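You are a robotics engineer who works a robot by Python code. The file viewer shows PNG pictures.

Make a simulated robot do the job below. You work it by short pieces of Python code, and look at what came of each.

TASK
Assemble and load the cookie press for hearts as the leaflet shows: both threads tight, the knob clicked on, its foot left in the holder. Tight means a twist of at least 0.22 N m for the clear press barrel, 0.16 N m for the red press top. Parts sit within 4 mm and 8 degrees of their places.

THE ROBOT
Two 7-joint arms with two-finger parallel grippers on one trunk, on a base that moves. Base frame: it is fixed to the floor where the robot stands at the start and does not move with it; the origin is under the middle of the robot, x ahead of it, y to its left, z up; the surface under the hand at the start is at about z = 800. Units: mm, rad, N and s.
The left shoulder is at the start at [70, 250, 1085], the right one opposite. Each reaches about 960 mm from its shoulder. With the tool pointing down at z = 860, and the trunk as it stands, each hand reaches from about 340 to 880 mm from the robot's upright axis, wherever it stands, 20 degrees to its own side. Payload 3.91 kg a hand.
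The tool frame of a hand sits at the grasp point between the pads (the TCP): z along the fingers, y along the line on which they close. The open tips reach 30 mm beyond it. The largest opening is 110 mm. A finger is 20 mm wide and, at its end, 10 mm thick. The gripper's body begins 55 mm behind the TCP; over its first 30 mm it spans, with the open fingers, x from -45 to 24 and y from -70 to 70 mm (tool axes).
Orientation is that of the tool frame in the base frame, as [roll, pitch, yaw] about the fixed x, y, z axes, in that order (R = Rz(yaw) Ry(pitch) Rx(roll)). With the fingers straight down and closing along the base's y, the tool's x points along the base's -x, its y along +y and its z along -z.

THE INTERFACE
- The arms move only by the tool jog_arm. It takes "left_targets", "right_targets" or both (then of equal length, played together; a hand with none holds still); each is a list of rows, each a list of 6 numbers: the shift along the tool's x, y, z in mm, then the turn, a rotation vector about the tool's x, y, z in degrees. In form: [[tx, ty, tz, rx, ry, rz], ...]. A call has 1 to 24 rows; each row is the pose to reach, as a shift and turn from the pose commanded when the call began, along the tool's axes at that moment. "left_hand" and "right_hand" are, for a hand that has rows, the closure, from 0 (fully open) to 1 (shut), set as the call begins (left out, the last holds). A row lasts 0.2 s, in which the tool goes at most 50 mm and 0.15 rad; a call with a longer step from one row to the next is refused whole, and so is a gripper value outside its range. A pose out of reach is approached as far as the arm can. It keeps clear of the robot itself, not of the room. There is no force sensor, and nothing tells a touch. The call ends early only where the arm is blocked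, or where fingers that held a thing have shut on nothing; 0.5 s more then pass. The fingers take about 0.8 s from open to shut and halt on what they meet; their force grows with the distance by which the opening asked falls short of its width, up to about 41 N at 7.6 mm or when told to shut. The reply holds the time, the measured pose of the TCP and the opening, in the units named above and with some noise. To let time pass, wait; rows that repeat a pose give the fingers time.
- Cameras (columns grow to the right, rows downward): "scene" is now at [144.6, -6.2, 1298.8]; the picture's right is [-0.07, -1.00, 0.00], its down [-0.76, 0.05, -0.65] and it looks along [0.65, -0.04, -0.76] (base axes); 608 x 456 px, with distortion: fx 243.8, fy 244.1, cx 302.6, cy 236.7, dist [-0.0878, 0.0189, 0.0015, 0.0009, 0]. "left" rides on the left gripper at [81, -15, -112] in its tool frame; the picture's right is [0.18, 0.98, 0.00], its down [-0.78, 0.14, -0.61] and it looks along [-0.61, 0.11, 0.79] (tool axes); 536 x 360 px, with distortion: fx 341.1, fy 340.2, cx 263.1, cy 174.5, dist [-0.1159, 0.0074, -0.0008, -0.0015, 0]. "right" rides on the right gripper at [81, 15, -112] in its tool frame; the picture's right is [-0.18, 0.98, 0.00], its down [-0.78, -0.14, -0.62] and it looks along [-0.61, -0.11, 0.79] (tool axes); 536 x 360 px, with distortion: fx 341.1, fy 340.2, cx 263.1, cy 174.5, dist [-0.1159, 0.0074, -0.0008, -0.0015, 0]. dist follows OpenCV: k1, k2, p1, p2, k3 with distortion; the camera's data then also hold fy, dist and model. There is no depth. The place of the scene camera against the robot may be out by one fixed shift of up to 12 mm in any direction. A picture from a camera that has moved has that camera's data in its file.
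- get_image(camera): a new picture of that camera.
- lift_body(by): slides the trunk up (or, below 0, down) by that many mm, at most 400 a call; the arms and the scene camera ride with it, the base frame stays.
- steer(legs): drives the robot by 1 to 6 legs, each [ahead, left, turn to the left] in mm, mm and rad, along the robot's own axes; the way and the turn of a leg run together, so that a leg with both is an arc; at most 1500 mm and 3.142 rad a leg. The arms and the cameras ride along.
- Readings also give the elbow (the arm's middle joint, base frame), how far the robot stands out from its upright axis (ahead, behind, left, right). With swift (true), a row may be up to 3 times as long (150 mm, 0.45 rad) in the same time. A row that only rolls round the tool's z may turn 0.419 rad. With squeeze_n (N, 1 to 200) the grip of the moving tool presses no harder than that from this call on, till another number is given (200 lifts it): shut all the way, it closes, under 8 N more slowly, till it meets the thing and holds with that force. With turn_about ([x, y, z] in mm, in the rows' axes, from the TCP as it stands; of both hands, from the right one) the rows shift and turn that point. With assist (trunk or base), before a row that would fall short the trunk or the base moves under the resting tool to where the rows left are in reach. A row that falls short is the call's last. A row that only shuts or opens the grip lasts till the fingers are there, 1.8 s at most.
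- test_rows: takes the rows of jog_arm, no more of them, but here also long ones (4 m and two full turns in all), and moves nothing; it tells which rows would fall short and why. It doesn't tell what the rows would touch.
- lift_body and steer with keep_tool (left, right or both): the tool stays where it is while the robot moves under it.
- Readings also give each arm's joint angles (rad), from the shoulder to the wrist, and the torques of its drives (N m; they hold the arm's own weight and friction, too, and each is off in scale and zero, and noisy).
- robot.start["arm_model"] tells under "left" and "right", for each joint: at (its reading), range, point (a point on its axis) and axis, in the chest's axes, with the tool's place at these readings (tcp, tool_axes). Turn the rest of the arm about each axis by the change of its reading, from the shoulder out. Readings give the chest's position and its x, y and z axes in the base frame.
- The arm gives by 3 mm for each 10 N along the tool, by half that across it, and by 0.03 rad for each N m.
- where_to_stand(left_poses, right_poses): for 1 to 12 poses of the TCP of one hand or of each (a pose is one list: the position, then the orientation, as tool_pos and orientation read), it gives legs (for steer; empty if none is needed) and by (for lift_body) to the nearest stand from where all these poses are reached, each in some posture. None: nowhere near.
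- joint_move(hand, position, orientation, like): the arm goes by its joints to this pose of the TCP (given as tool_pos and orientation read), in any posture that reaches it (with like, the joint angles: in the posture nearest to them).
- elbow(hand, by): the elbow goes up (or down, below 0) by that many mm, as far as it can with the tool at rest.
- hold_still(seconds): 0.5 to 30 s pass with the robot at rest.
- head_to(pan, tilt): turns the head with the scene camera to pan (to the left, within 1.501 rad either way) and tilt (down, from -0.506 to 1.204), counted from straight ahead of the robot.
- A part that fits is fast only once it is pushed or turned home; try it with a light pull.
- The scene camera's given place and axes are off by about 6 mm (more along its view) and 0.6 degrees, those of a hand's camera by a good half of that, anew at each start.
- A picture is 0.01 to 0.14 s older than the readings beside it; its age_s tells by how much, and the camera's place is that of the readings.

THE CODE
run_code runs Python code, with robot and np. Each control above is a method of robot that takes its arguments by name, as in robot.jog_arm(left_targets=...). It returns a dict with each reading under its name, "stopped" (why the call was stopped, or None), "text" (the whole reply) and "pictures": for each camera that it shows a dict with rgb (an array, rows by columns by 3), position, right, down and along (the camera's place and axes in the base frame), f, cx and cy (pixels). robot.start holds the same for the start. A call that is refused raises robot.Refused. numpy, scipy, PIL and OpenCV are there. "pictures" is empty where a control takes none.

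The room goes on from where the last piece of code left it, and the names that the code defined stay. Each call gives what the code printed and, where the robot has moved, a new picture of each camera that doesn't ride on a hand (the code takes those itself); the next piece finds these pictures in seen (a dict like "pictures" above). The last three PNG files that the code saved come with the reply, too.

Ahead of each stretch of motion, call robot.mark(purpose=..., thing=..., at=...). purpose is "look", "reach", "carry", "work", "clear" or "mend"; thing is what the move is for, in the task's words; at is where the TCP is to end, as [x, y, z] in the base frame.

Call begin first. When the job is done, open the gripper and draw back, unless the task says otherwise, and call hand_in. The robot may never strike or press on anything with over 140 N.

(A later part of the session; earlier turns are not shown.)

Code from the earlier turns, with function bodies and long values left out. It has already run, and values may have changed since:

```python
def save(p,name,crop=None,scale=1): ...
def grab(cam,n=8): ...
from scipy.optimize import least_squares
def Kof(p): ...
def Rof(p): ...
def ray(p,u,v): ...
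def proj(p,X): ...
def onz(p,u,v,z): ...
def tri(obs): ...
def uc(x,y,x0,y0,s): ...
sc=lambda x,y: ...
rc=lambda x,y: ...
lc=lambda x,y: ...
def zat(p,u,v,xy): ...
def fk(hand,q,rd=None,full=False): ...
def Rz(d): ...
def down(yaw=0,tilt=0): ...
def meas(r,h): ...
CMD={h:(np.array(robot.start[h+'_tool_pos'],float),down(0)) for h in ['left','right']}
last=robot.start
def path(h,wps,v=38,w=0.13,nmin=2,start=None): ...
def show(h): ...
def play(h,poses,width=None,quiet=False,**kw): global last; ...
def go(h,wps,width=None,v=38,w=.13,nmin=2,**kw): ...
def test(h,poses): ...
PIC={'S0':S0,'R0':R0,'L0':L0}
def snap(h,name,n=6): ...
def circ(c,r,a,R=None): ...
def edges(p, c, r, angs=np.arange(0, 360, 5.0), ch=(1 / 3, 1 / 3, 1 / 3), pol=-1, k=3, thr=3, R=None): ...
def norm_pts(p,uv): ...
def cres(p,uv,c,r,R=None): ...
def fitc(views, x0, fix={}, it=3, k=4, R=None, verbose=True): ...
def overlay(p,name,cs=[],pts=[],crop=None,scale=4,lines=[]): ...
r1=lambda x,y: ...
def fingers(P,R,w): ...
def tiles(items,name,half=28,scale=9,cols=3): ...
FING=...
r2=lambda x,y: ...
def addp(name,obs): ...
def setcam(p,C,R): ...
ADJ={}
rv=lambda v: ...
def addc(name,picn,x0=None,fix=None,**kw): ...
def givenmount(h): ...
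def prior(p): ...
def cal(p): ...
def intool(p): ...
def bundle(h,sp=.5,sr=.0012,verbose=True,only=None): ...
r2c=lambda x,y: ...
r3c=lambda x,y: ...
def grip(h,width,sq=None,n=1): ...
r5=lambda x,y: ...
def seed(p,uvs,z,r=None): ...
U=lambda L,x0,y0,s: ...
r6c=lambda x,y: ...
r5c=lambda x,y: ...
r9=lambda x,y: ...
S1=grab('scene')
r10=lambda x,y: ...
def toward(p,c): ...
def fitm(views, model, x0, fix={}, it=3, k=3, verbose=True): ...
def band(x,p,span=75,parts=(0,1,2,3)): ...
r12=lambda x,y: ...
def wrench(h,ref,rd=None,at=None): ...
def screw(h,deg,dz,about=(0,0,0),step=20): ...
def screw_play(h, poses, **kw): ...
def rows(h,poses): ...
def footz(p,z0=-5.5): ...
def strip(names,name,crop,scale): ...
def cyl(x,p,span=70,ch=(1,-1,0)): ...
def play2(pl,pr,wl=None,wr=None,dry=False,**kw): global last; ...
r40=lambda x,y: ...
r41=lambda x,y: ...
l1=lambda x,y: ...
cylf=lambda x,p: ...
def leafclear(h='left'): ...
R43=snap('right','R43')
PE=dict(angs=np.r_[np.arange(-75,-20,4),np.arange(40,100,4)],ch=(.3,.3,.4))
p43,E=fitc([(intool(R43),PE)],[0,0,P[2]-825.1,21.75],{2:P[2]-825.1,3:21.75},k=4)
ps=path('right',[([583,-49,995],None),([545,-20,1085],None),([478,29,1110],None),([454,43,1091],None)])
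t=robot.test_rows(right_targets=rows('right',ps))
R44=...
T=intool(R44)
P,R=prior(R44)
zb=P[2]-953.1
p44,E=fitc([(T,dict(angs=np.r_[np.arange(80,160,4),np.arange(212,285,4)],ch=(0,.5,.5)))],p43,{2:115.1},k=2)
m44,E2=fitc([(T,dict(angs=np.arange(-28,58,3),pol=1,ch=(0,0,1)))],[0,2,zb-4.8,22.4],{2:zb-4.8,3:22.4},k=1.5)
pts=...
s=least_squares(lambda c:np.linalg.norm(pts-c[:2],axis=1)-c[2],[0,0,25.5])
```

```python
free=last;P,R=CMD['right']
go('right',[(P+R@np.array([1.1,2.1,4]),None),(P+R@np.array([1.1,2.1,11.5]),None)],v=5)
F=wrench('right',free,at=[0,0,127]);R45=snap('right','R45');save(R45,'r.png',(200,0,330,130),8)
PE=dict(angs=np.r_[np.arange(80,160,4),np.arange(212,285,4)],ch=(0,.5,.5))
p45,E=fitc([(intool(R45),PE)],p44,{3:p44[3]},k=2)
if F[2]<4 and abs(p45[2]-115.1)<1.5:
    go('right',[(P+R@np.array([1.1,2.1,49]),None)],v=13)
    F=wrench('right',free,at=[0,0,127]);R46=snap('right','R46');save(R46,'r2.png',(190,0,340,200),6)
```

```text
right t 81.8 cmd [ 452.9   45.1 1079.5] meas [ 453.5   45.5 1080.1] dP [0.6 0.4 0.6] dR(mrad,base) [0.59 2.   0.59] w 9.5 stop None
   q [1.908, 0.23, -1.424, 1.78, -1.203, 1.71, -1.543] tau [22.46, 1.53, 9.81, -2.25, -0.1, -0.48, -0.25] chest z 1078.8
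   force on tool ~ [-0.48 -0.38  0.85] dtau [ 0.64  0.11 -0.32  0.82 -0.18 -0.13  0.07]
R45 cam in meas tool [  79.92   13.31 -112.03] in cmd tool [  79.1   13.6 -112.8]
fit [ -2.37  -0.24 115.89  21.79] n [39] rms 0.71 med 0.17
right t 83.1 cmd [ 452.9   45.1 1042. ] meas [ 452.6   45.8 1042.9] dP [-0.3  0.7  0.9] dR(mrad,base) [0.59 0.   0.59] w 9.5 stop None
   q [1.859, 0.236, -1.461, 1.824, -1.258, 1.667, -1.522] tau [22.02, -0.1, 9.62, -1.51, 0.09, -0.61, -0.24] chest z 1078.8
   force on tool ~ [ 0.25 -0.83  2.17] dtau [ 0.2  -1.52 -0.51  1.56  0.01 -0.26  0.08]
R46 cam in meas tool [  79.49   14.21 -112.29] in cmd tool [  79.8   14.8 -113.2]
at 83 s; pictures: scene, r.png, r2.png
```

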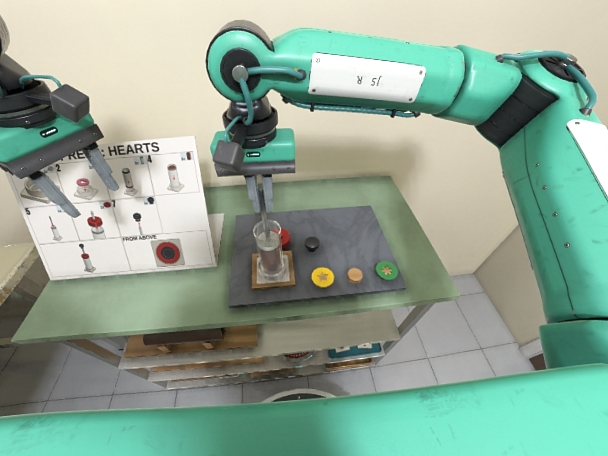

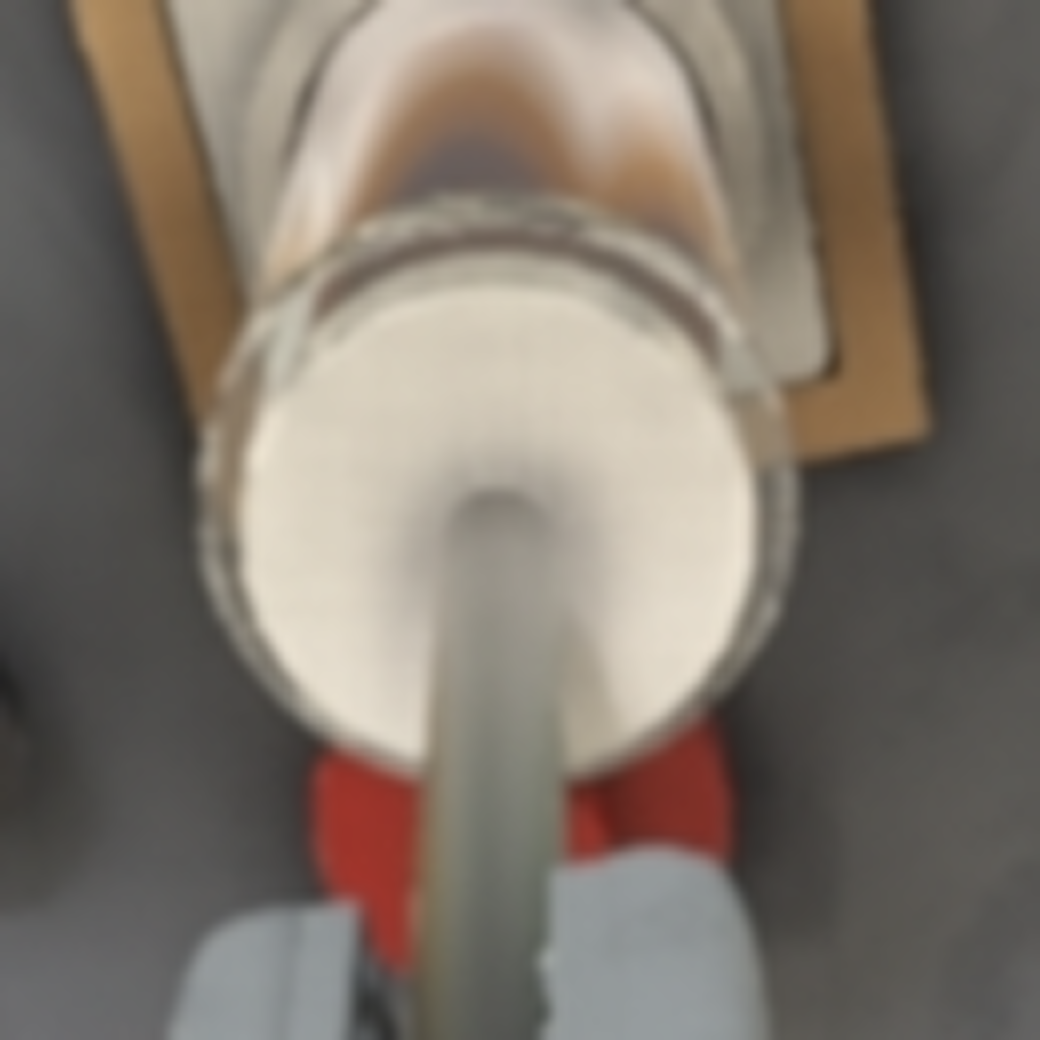

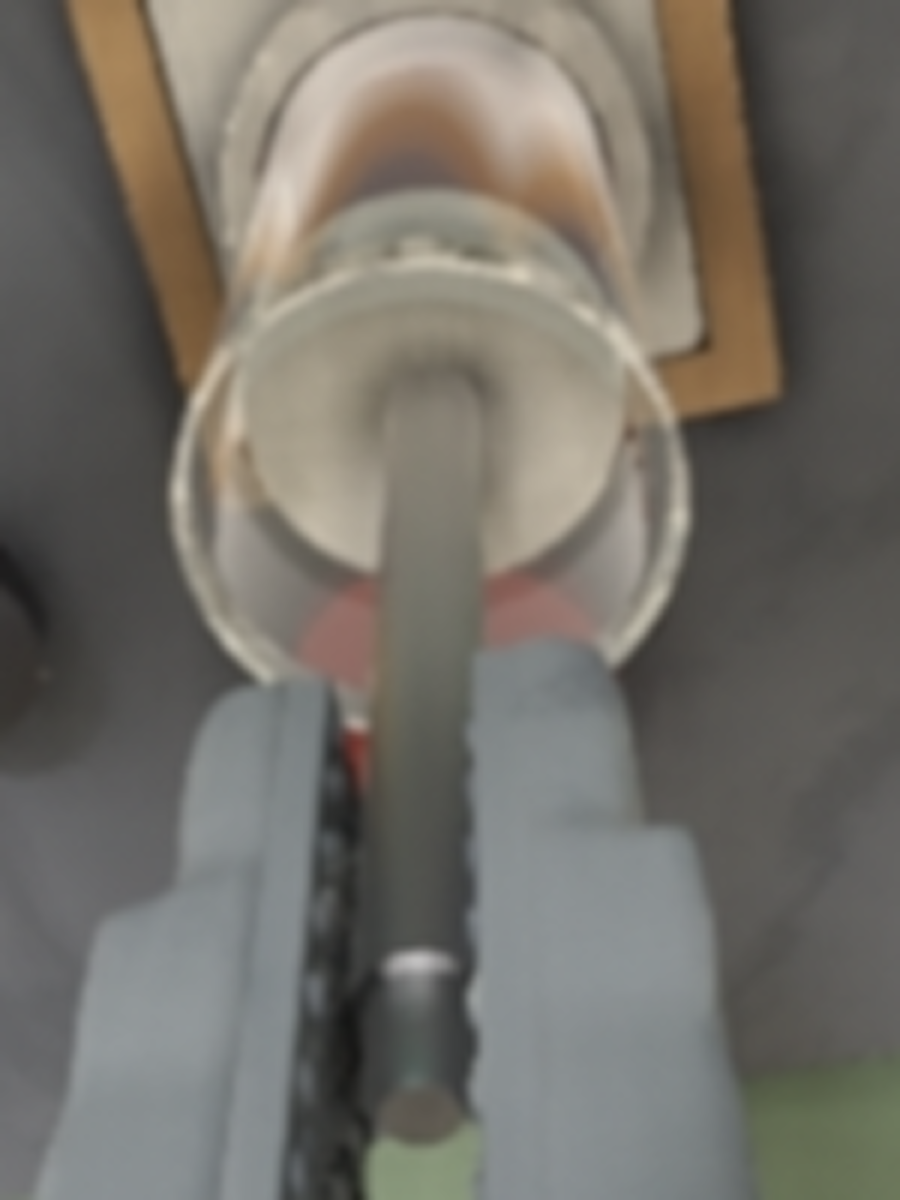

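```python
free=last;P,R=CMD['right']
go('right',[(P+[0,0,-5],None)],v=5)
F=wrench('right',free,at=[0,0,127]);R47=snap('right','R47');print(prior(R47)[0]);save(R47,'r2.png',(190,0,340,200),6)
```

```text
right t 83.8 cmd [ 452.9   45.1 1037. ] meas [ 453.5   45.1 1038.7] dP [0.6 0.  1.7] dR(mrad,base) [0.59 0.   0.59] w 9.5 stop None
   q [1.852, 0.236, -1.464, 1.826, -1.264, 1.663, -1.524] tau [20.43, 0.54, 8.25, -1.17, -0.01, -0.74, -0.33] chest z 1078.4
   force on tool ~ [-0.34 -0.37  3.96] dtau [-1.59  0.64 -1.37  0.34 -0.1  -0.13 -0.09]
R47 cam in meas tool [  82.59   13.72 -112.59] in cmd tool [  82.    13.6 -114.3]
[ 452.69   44.48 1038.63]
at 84 s; pictures: scene, r2.png
```

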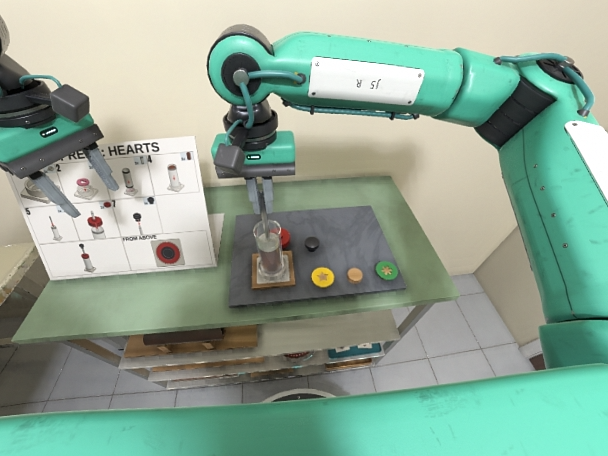

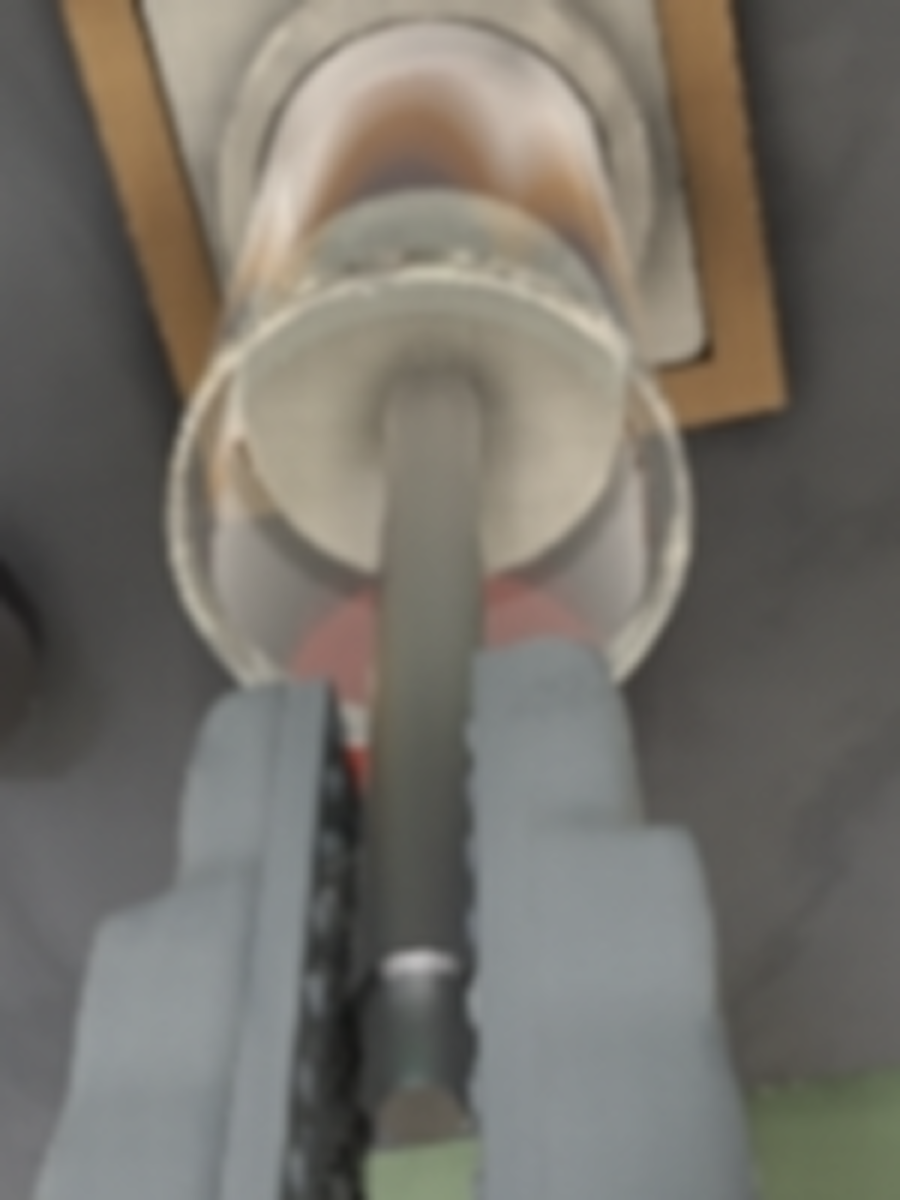

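```python
RG=dict(ch=(1,-1,0));RR=dict(ch=(1,0,0))
def redm(x,p):
    a=toward(p,x);near=a+np.arange(-60,61,5.);far=a+180+np.arange(-80,81,5.)
    c=lambda z:[x[0],x[1],z]
    return [(c(x[2]),x[3],dict(angs=far,**RG)),(c(x[2]),x[3],dict(angs=near,**RR)),(c(x[4]),x[5],dict(angs=a+np.arange(-75,76,10.),**RR)),(c(x[4]),x[5],dict(angs=a+180+np.arange(-75,76,10.),thr=2,**RR)),(c(x[4]),x[6],dict(angs=np.arange(0,360,15.),pol=1,**RR))]
V=[ADJ['R5'],ADJ['R12'],ADJ['R1'],ADJ['R41'],cal(PIC['R18']),cal(PIC['R23'])]
RT,E=fitm(V,redm,[546.5,30.5,831,29,838,10.5,4.8],k=3)
overlay(V[0],'a.png',[[RT[0],RT[1],RT[2],RT[3]],[RT[0],RT[1],813,RT[3]],[RT[0],RT[1],RT[4],RT[5]],[RT[0],RT[1],RT[2],RT[5]],[RT[0],RT[1],RT[4],RT[6]]],crop=(355,105,455,205),scale=10)
overlay(V[1],'b.png',[[RT[0],RT[1],RT[2],RT[3]],[RT[0],RT[1],813,RT[3]],[RT[0],RT[1],RT[4],RT[5]],[RT[0],RT[1],RT[2],RT[5]],[RT[0],RT[1],RT[4],RT[6]]],crop=(100,30,200,130),scale=10)
T=intool(R47);print('rod top in tool',zat(T,*uc(418,1114,190,0,6),(-2,-.1)))
```

```text
fit [546.5   30.98 829.17  29.81 837.32  11.94   5.38] n [[29, 23, 16, 16, 24], [33, 25, 16, 16, 24], [33, 25, 16, 16, 24], [25, 11, 11, 16, 24], [33, 25, 15, 16, 24], [33, 23, 15, 14, 21]] rms 0.65 med 0.30
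rod top in tool [-1.97 -0.26 -9.39]
at 84 s; pictures: a.png, b.png
```

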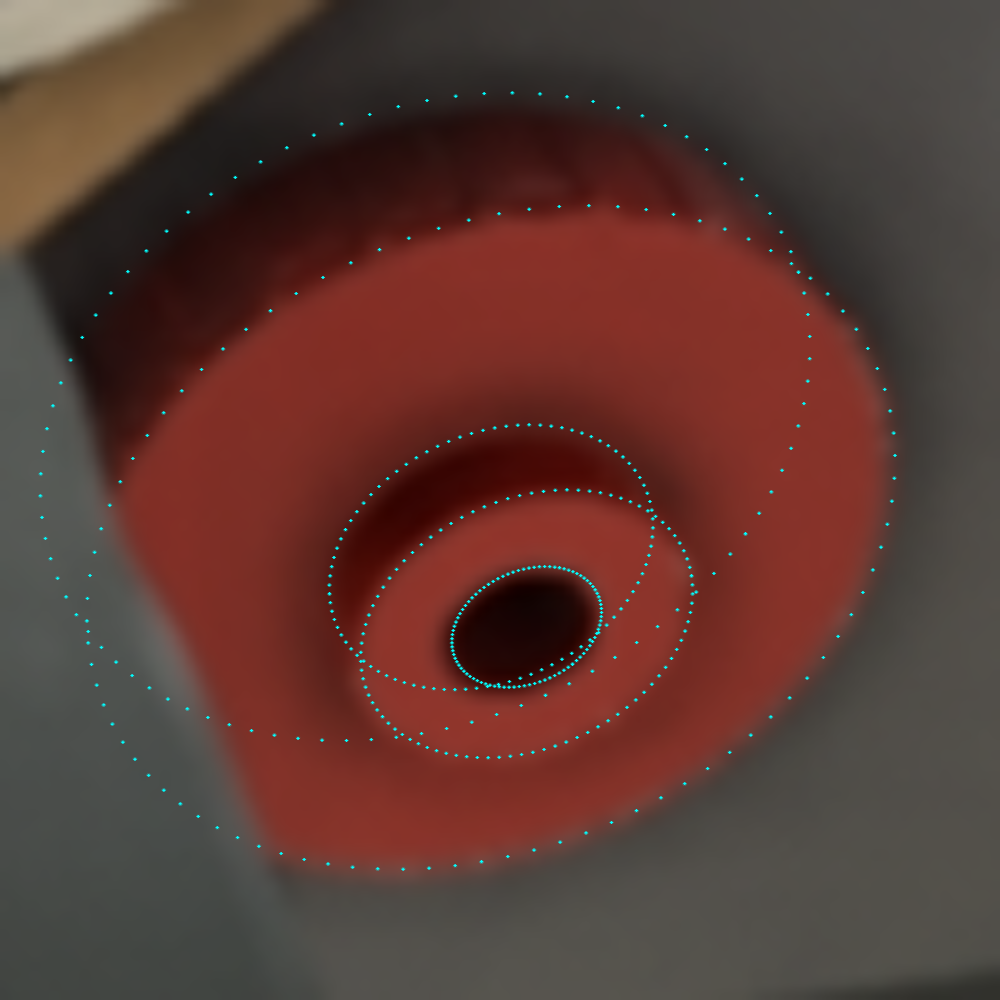

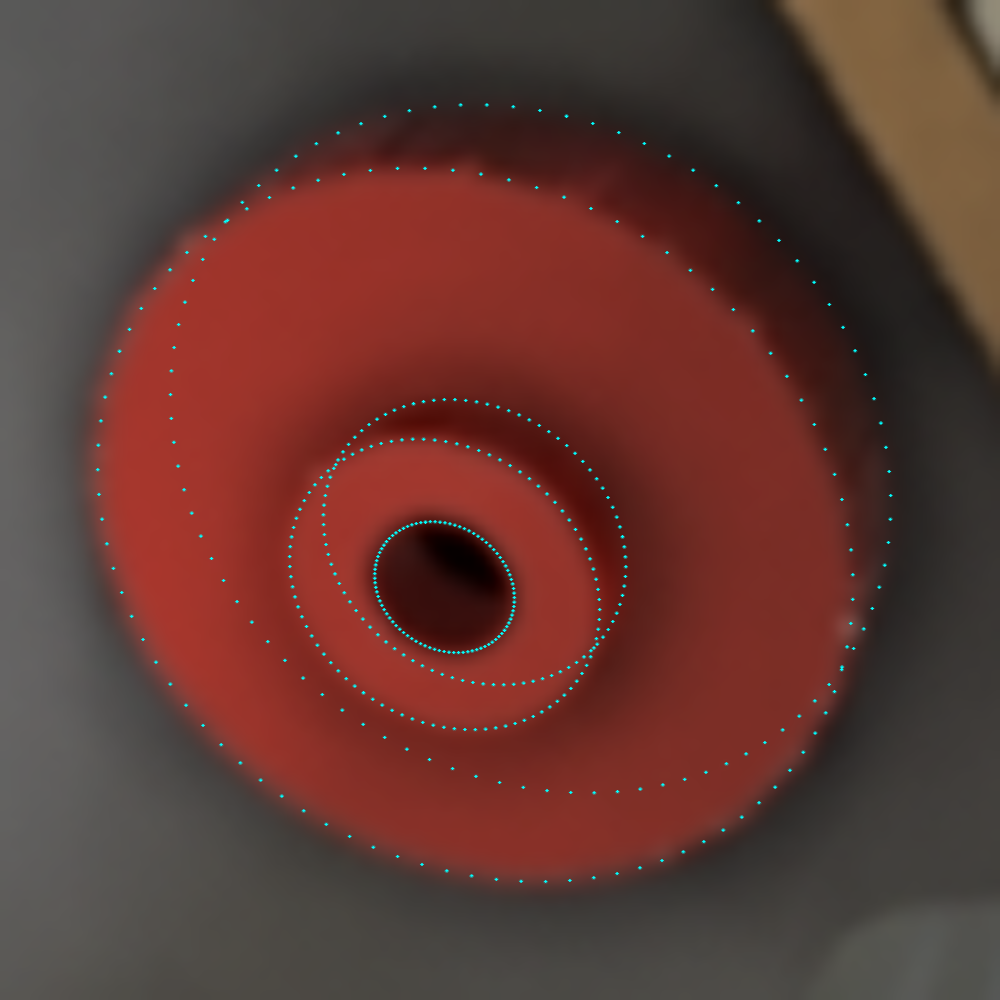

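```python
S2=grab('scene');P,T,A,Pt=fk('right',last['right_joint angles'],last,True);Pm=prior(R47)[0];off=Pm-P
print(off,A[5],Pt[5]+off,Pt[3]+off,last['right_elbow'])
w=Pt[5]+off
L=[np.array([w,w+A[5]*100])]+[np.array([w+A[5]*s+[0,0,-4],w+A[5]*s+[0,0,4]]) for s in range(0,101,20)]+[np.linspace(w,Pt[3]+off,10)]
overlay(S2,'s.png',lines=L,crop=(180,0,480,240),scale=4.5)
```

```text
[ 4.72 -2.29 -2.18] [-1.   -0.05 -0.  ] [ 452.06   44.54 1228.64] [ 450.97 -323.87 1188.53] [445.4, -324.2, 1191.3]
at 84 s; pictures: s.png
```

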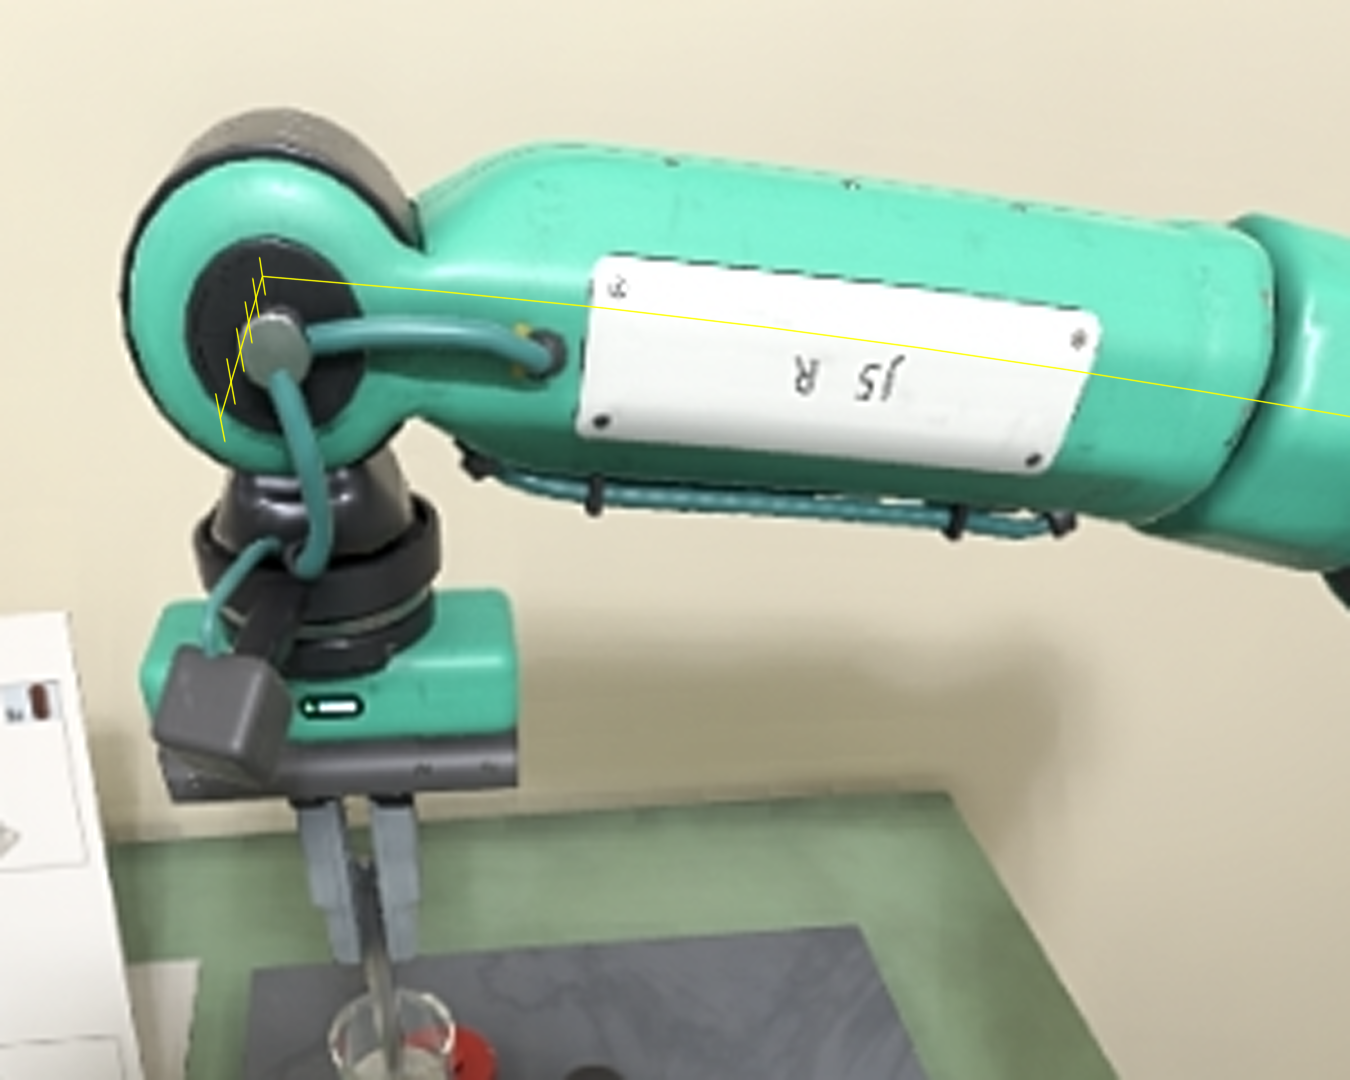

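```python
def nut(pn,uv,S):
    rd=PIC[pn]['rd'];P,T,A,Pt=fk('right',rd['right_joint angles'],rd,True);w=Pt[5]+prior(PIC[pn])[0]-P
    ss=np.arange(30,110.);e=np.linalg.norm(proj(S,w+ss[:,None]*A[5])-uv,axis=1);print('s',ss[e.argmin()],e.min())
nut('R6',(261,199),S2);nut('R9',(415,110),S1)
robot.mark(purpose='clear',thing='plunger',at=[456,45,1090])
play('right',[CMD['right']]+path('right',[([456,45,1092],None)],v=30),width=44)
R48=snap('right','R48');save(R48,'r.png',(170,0,370,200),6)
ps=path('right',[([510,38,1090],down(-24)),([546.5,30,1045],down(-46)),([546.5,30,935],down(-46))])
t=robot.test_rows(right_targets=rows('right',ps));print(len(ps),t['text'])
print([round(float(np.linalg.norm((P+R@np.array([88,15,-115]))[:2]-[455,44]))) for P,R in ps],[round(P[2]+95) for P,R in ps])
if t['text'].startswith('every row'):
    robot.mark(purpose='reach',thing='red press top',at=[546.5,31,861])
    play('right',ps,squeeze_n=200)
    R49=snap('right','R49');save(R49,'r2.png',None,2.5);print(last['right_elbow'])
    S3=grab('scene');save(S3,'s.png',(200,60,420,300),4.5)
```

```text
s 40.0 2.655536720065768
s 60.0 1.64629919595918
right t 85.4 cmd [ 456.   45. 1092.] meas [ 455.    44.7 1094.7] dP [-1.  -0.3  2.7] dR(mrad,base) [0.59 2.   0.59] w 44.2 stop None
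   q [1.929, 0.229, -1.415, 1.758, -1.182, 1.728, -1.555] tau [21.82, 0.38, 9.37, -2.62, -0.11, -0.35, -0.21] chest z 1078.4
R48 cam in meas tool [  82.31   13.71 -111.03] in cmd tool [  83.1   13.3 -113.9]
11 every row is in reach
[81, 67, 54, 48, 49, 58, 71, 73, 73, 73, 73] [1187, 1187, 1186, 1185, 1179, 1163, 1144, 1118, 1083, 1046, 1030]
right t 88.1 cmd [546.5  30.  935. ] meas [545.3  31.1 936.1] dP [-1.2  1.1  1.1] dR(mrad,base) [-3.27 -0.93 -2.74] w 44.2 stop None
   q [1.763, 0.25, -1.677, 1.658, -1.396, 1.499, -0.946] tau [24.81, 0.48, 10.62, -0.72, -0.02, -0.37, -0.31] chest z 1078.4
R49 cam in meas tool [  80.02   14.46 -112.56] in cmd tool [  81.94   14.76 -113.4 ]
[455.3, -332.7, 1153.1]
at 88 s; pictures: scene, r.png, r2.png, s.png
```

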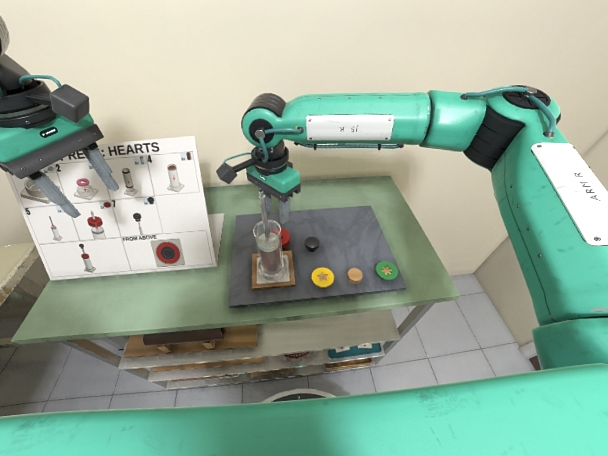

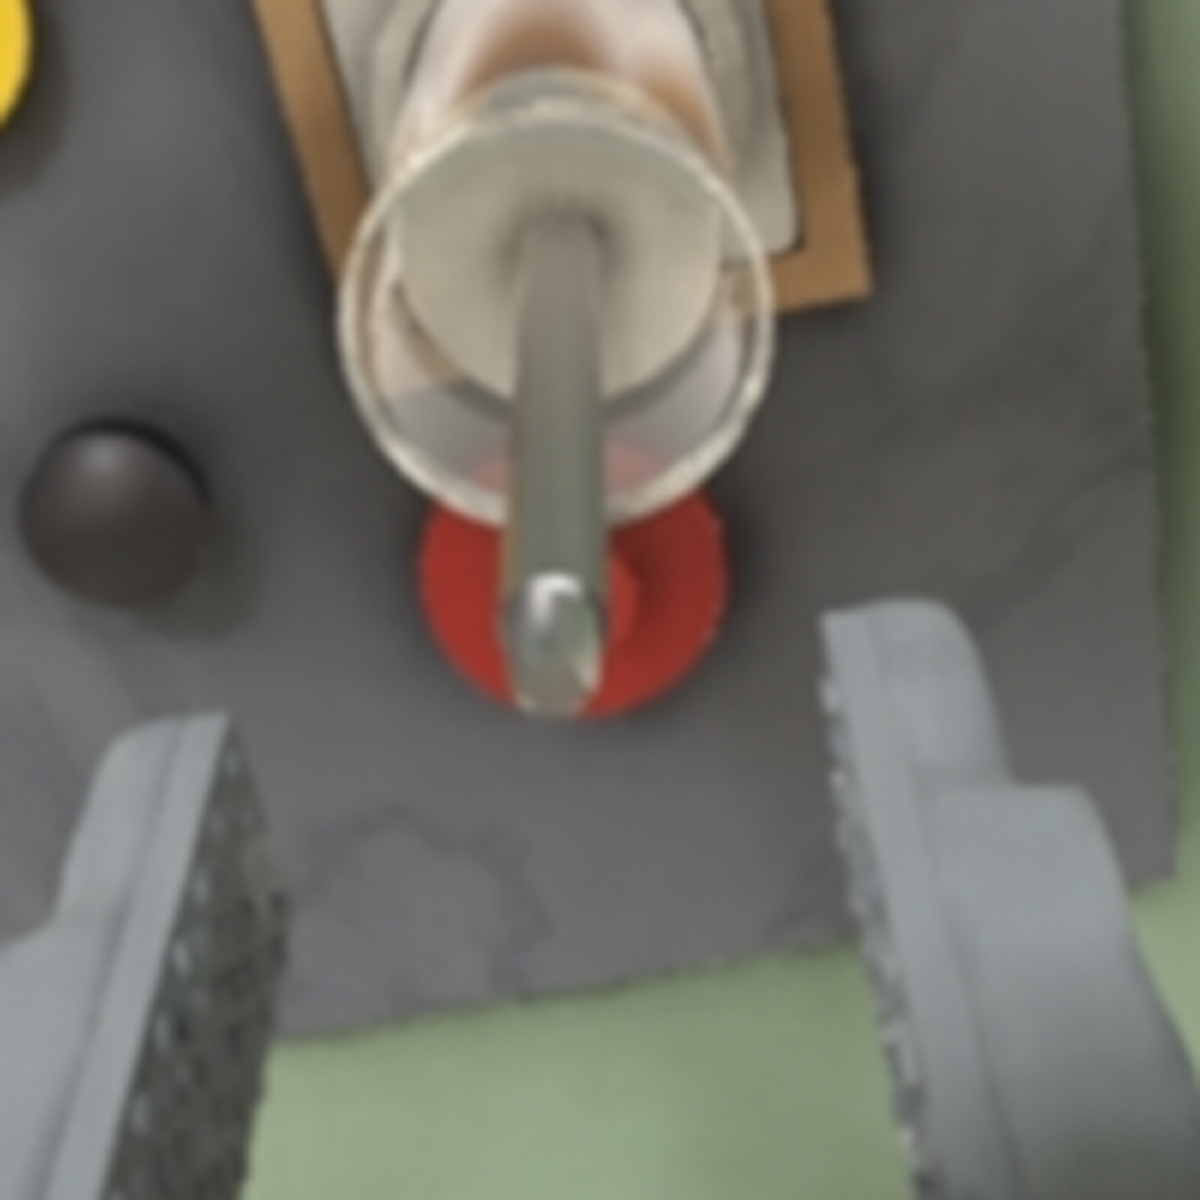

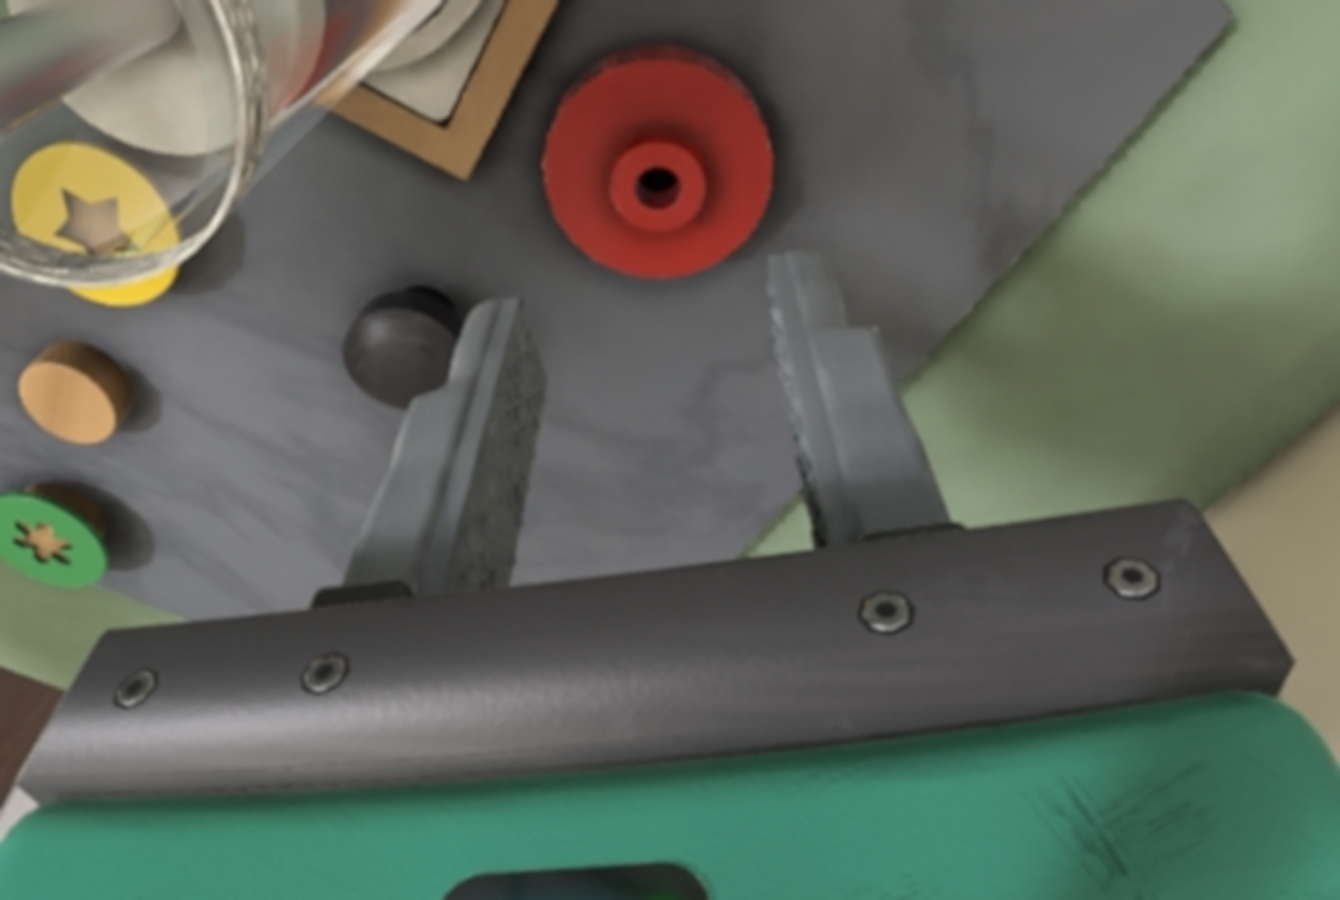

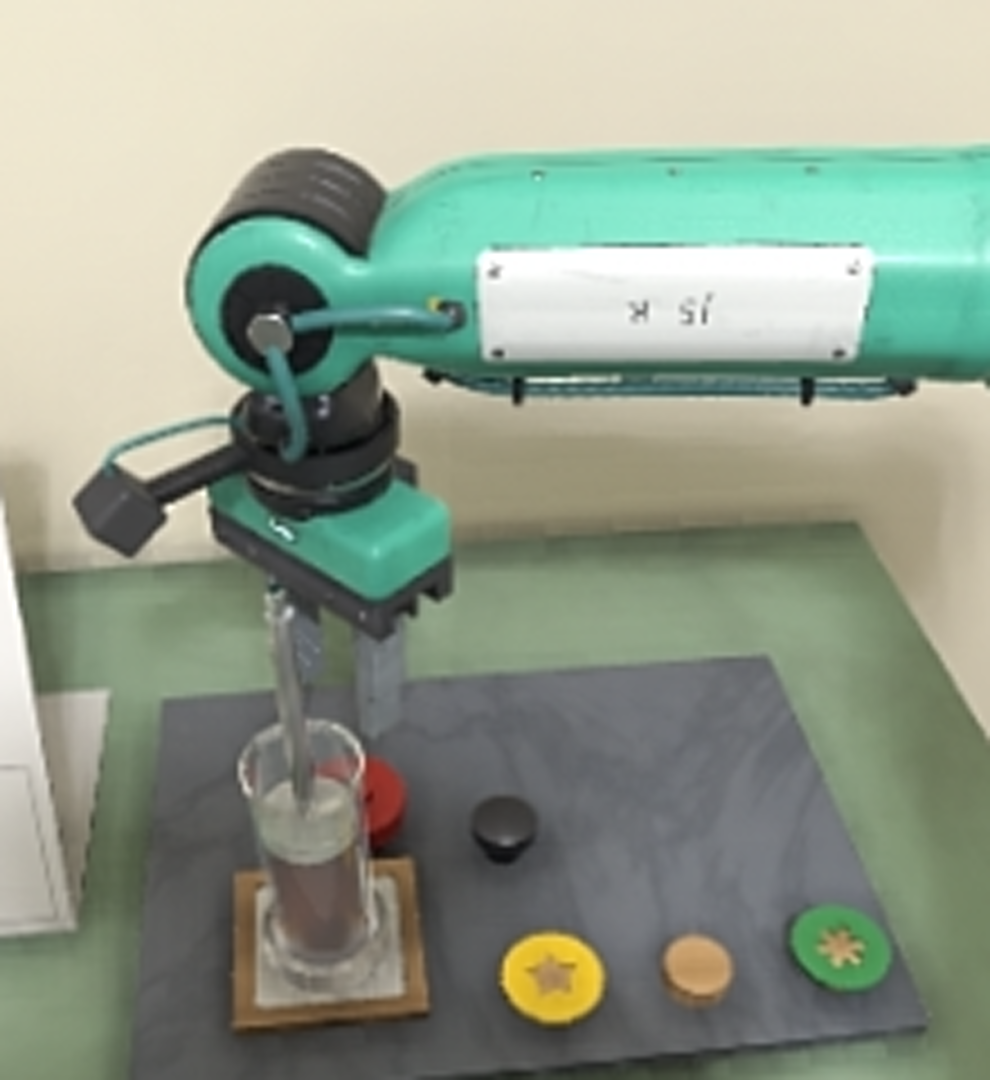

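```python
nut('R49',uc(268,331,200,60,4.5),S3)
x,E=fitm([cal(R49)],redm,RT,{i:RT[i] for i in (2,4)},k=3)
P,R=prior(R49);d=x[:2]-P[:2];print(P,d)
C=CMD['right'][0]
go('right',[([C[0]+d[0],C[1]+d[1],860.3],None)],v=24,width=38)
R50=snap('right','R50');P,R=prior(R50);print(P)
def redt(x,p,spanf=50):
    c=lambda dz:[x[0],x[1],x[2]+dz];a=toward(p,x)
    return [(c(8.15),29.81,dict(angs=a+np.arange(-60,61,5.),**RR)),(c(0),11.94,dict(angs=a+np.arange(-50,51,10.),**RR)),(c(0),5.38,dict(angs=np.arange(0,360,15.),pol=1,**RR)),(c(8.15),29.81,dict(angs=186+np.arange(-spanf/3,spanf/3,3.),**RG))]
rt,E=fitm([intool(R50)],redt,[0,0,P[2]-837.3],k=4)
overlay(intool(R50),'r.png',[],E[0],crop=(180,40,350,200),scale=7)
```

```text
s 48.0 2.4908706535635976
fit [546.97  29.97 829.17  29.85 837.32  11.91   5.53] n [[33, 24, 16, 16, 24]] rms 0.33 med 0.16
[545.52  30.59 936.05] [ 1.46 -0.62]
right t 89.6 cmd [547.96  29.38 860.3 ] meas [547.5  29.7 861.8] dP [-0.46  0.32  1.5 ] dR(mrad,base) [-2.57 -1.66 -0.74] w 38.4 stop None
   q [1.674, 0.243, -1.759, 1.658, -1.489, 1.4, -0.937] tau [22.94, 0.14, 8.71, 0.05, 0.0, -0.37, -0.29] chest z 1077.5
R50 cam in meas tool [  80.62   14.37 -112.55] in cmd tool [  81.49   14.39 -113.8 ]
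[547.4   29.4  861.69]
fit [-0.18 -0.25 25.07] n [[22, 11, 24, 12]] rms 0.59 med 0.29
at 90 s; pictures: scene, r.png
```

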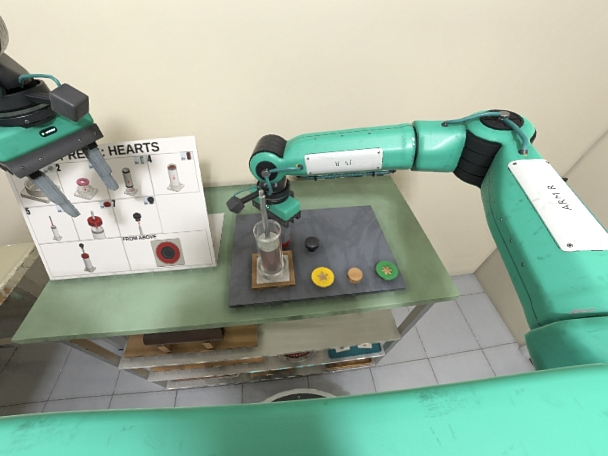

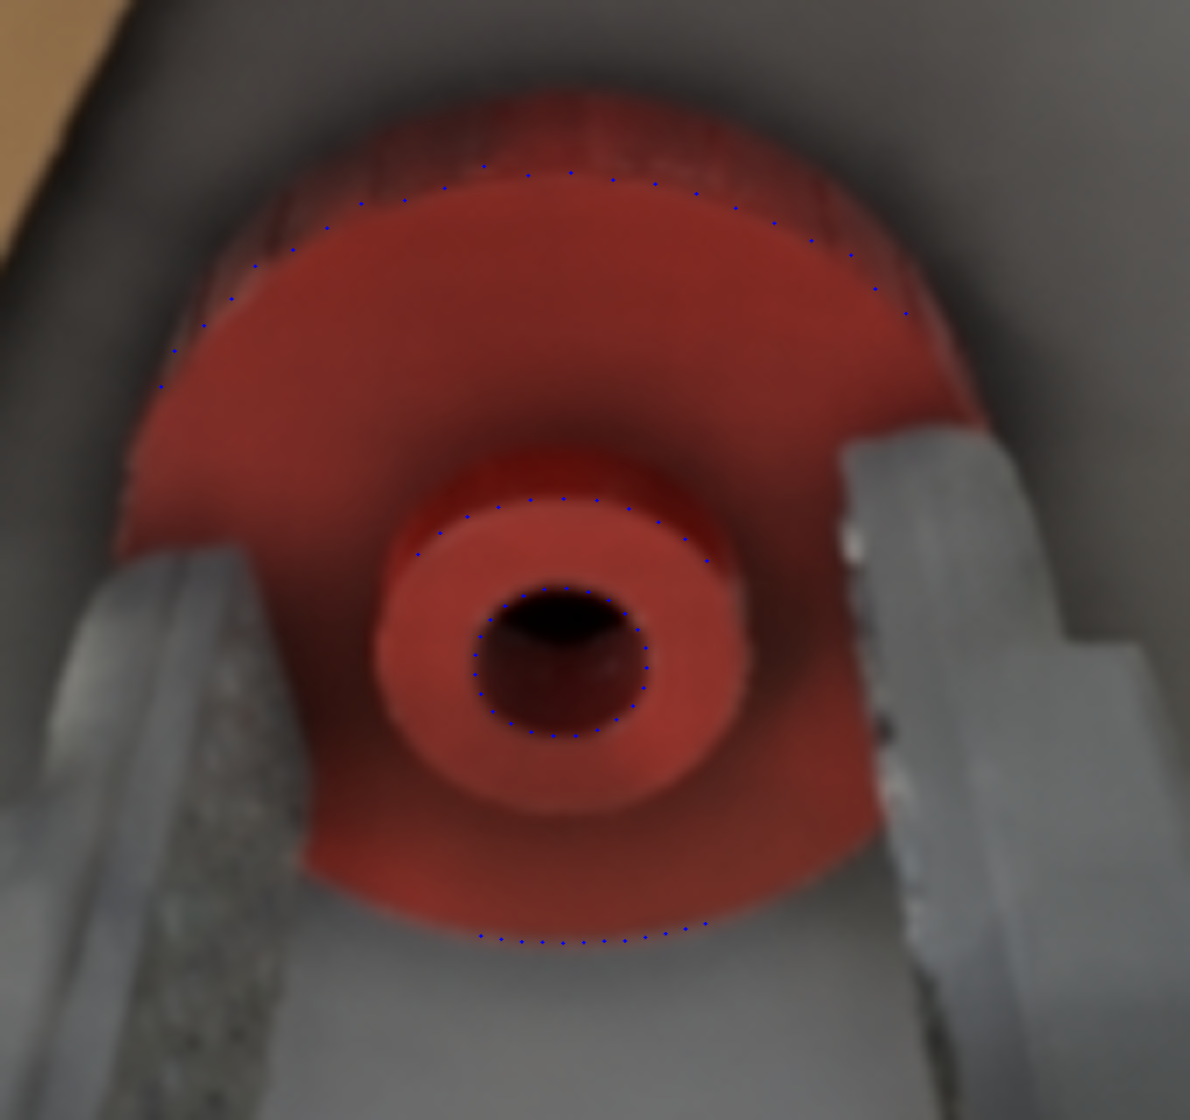

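```python
P,R=CMD['right'];play('right',[(P+[0,0,3.0],R)])
grip('right',0,25)
R51=snap('right','R51')
import inspect
FING0={h:list(v) for h,v in FING.items()}
for e in [0,1.2,2.0]:
    FING['right']=[(w+e,a,b,c) for w,a,b,c in FING0['right']];print('pad extra',e);bundle('right',verbose=False,only=['footi','rodtip','redhole'])
```

```text
right t 90.3 cmd [547.96  29.38 863.3 ] meas [547.9  29.6 863.5] dP [-0.06  0.22  0.2 ] dR(mrad,base) [-4.68 -0.91 -2.75] w 38.5 stop None
   q [1.676, 0.244, -1.758, 1.658, -1.487, 1.403, -0.941] tau [25.37, -0.72, 10.14, 0.25, 0.07, -0.34, -0.22] chest z 1077.3
right t 91.4 cmd [547.96  29.38 863.3 ] meas [547.5  30.  863.8] dP [-0.46  0.62  0.5 ] dR(mrad,base) [ 1.05  3.23 -0.74] w 23.0 stop None
   q [1.676, 0.244, -1.756, 1.658, -1.484, 1.403, -0.941] tau [25.26, 0.39, 10.32, 0.26, -0.07, -0.43, -0.25] chest z 1078.5
R51 cam in meas tool [  80.94   14.48 -111.48] in cmd tool [  81.36   14.82 -112.2 ]
pad extra 0
true [  78.88   16.15 -108.6 ] +- [0.29 0.27 0.27] rot [ 3.14  1.6  -0.86] +- [1.32 1.54 1.33] halfw 9.37 cost 151.9 884
R41 [ 0.29  0.27 -0.24  0.34 -0.55  0.13] tool [ 540.68 -134.69 1025.48] -cmd [0.68 0.31 0.48]
R42 [ 0.    0.05 -0.29 -0.35 -0.45  0.  ] tool [586.2  -46.5  992.65] -cmd [0.2  2.2  0.65]
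footi [455.53  44.19 837.72  26.3 ] +- [0.32 0.27 0.58 0.07]
redhole [546.53  30.64 837.22]
rodtip [586.4  -48.65 948.41]
pad extra 1.2
true [  79.97   16.38 -110.13] +- [0.29 0.27 0.26] rot [ 3.16  0.12 -0.11] +- [1.31 1.51 1.34] halfw 9.46 cost 147.6 884
R41 [ 0.31  0.29 -0.22  0.37 -0.57  0.1 ] tool [ 540.7  -134.66 1025.5 ] -cmd [0.7  0.34 0.5 ]
R42 [ 0.13  0.06 -0.22 -0.34 -0.57  0.  ] tool [586.33 -46.48 992.71] -cmd [0.33 2.22 0.71]
footi [455.05  44.62 839.17  26.33] +- [0.32 0.26 0.57 0.07]
redhole [546.11  30.93 838.76]
rodtip [585.69 -48.47 950.1 ]
pad extra 2.0
true [  80.7    16.52 -111.14] +- [0.29 0.28 0.27] rot [ 3.16 -0.9   0.38] +- [1.32 1.53 1.36] halfw 9.52 cost 149.8 884
R41 [ 0.32  0.3  -0.21  0.39 -0.58  0.08] tool [ 540.71 -134.66 1025.51] -cmd [0.71 0.34 0.51]
R42 [ 0.22  0.06 -0.18 -0.33 -0.64  0.  ] tool [586.41 -46.48 992.76] -cmd [0.41 2.22 0.76]
footi [454.74  44.91 840.1   26.35] +- [0.33 0.27 0.58 0.07]
redhole [545.85  31.11 839.76]
rodtip [585.22 -48.37 951.21]
at 91 s; pictures: scene
```

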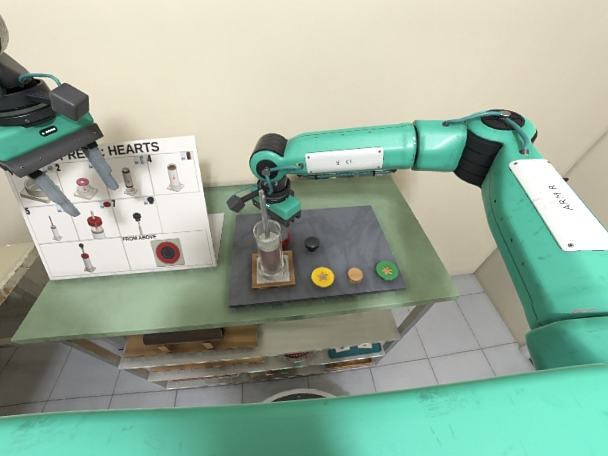

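```python
ps=path('right',[([548,29.5,1010],None),([540,31,1100],down(-5)),([500,38,1112],down(75))],v=45,w=.145)
t=robot.test_rows(right_targets=rows('right',ps));print(len(ps),t['text'])
if t['text'].startswith('every row'):
    robot.mark(purpose='carry',thing='red press top',at=[455,45,1001])
    play('right',ps)
    R52=snap('right','R52');save(R52,'r.png',None,2.5)
    rt,E=fitm([intool(R52)],redt,[0,0,23.7],k=4)
    rt0,E=fitm([intool(R51)],redt,[0,0,23.7],k=4)
    print(proj(cal(R52),[455,45,1050]),proj(cal(R48),[455,45,1050]))
    bk2=tiles([(R52,proj(cal(R52),[455,45,1050])[0]),(R48,proj(cal(R48),[455,45,1050])[0])],'t.png',half=28,scale=11,cols=2)
```

```text
20 every row is in reach
right t 95.8 cmd [ 500.   38. 1112.] meas [ 498.5   39.9 1113. ] dP [-1.5  1.9  1. ] dR(mrad,base) [-4.54 -1.46 -2.4 ] w 23.0 stop None
   q [1.88, 0.209, -1.349, 1.618, -1.25, 1.834, -2.962] tau [23.86, 0.2, 9.23, -1.93, 0.02, -0.45, -0.19] chest z 1079.0
R52 cam in meas tool [  81.45   13.85 -111.51] in cmd tool [  79.52   16.27 -112.8 ]
fit [ 2.7   0.29 22.76] n [[21, 11, 23, 12]] rms 0.59 med 0.33
fit [ 2.93  0.16 22.55] n [[24, 11, 24, 12]] rms 0.57 med 0.32
[[339.8   75.56]] [[262.45 115.25]]
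at 96 s; pictures: scene, r.png, t.png
```

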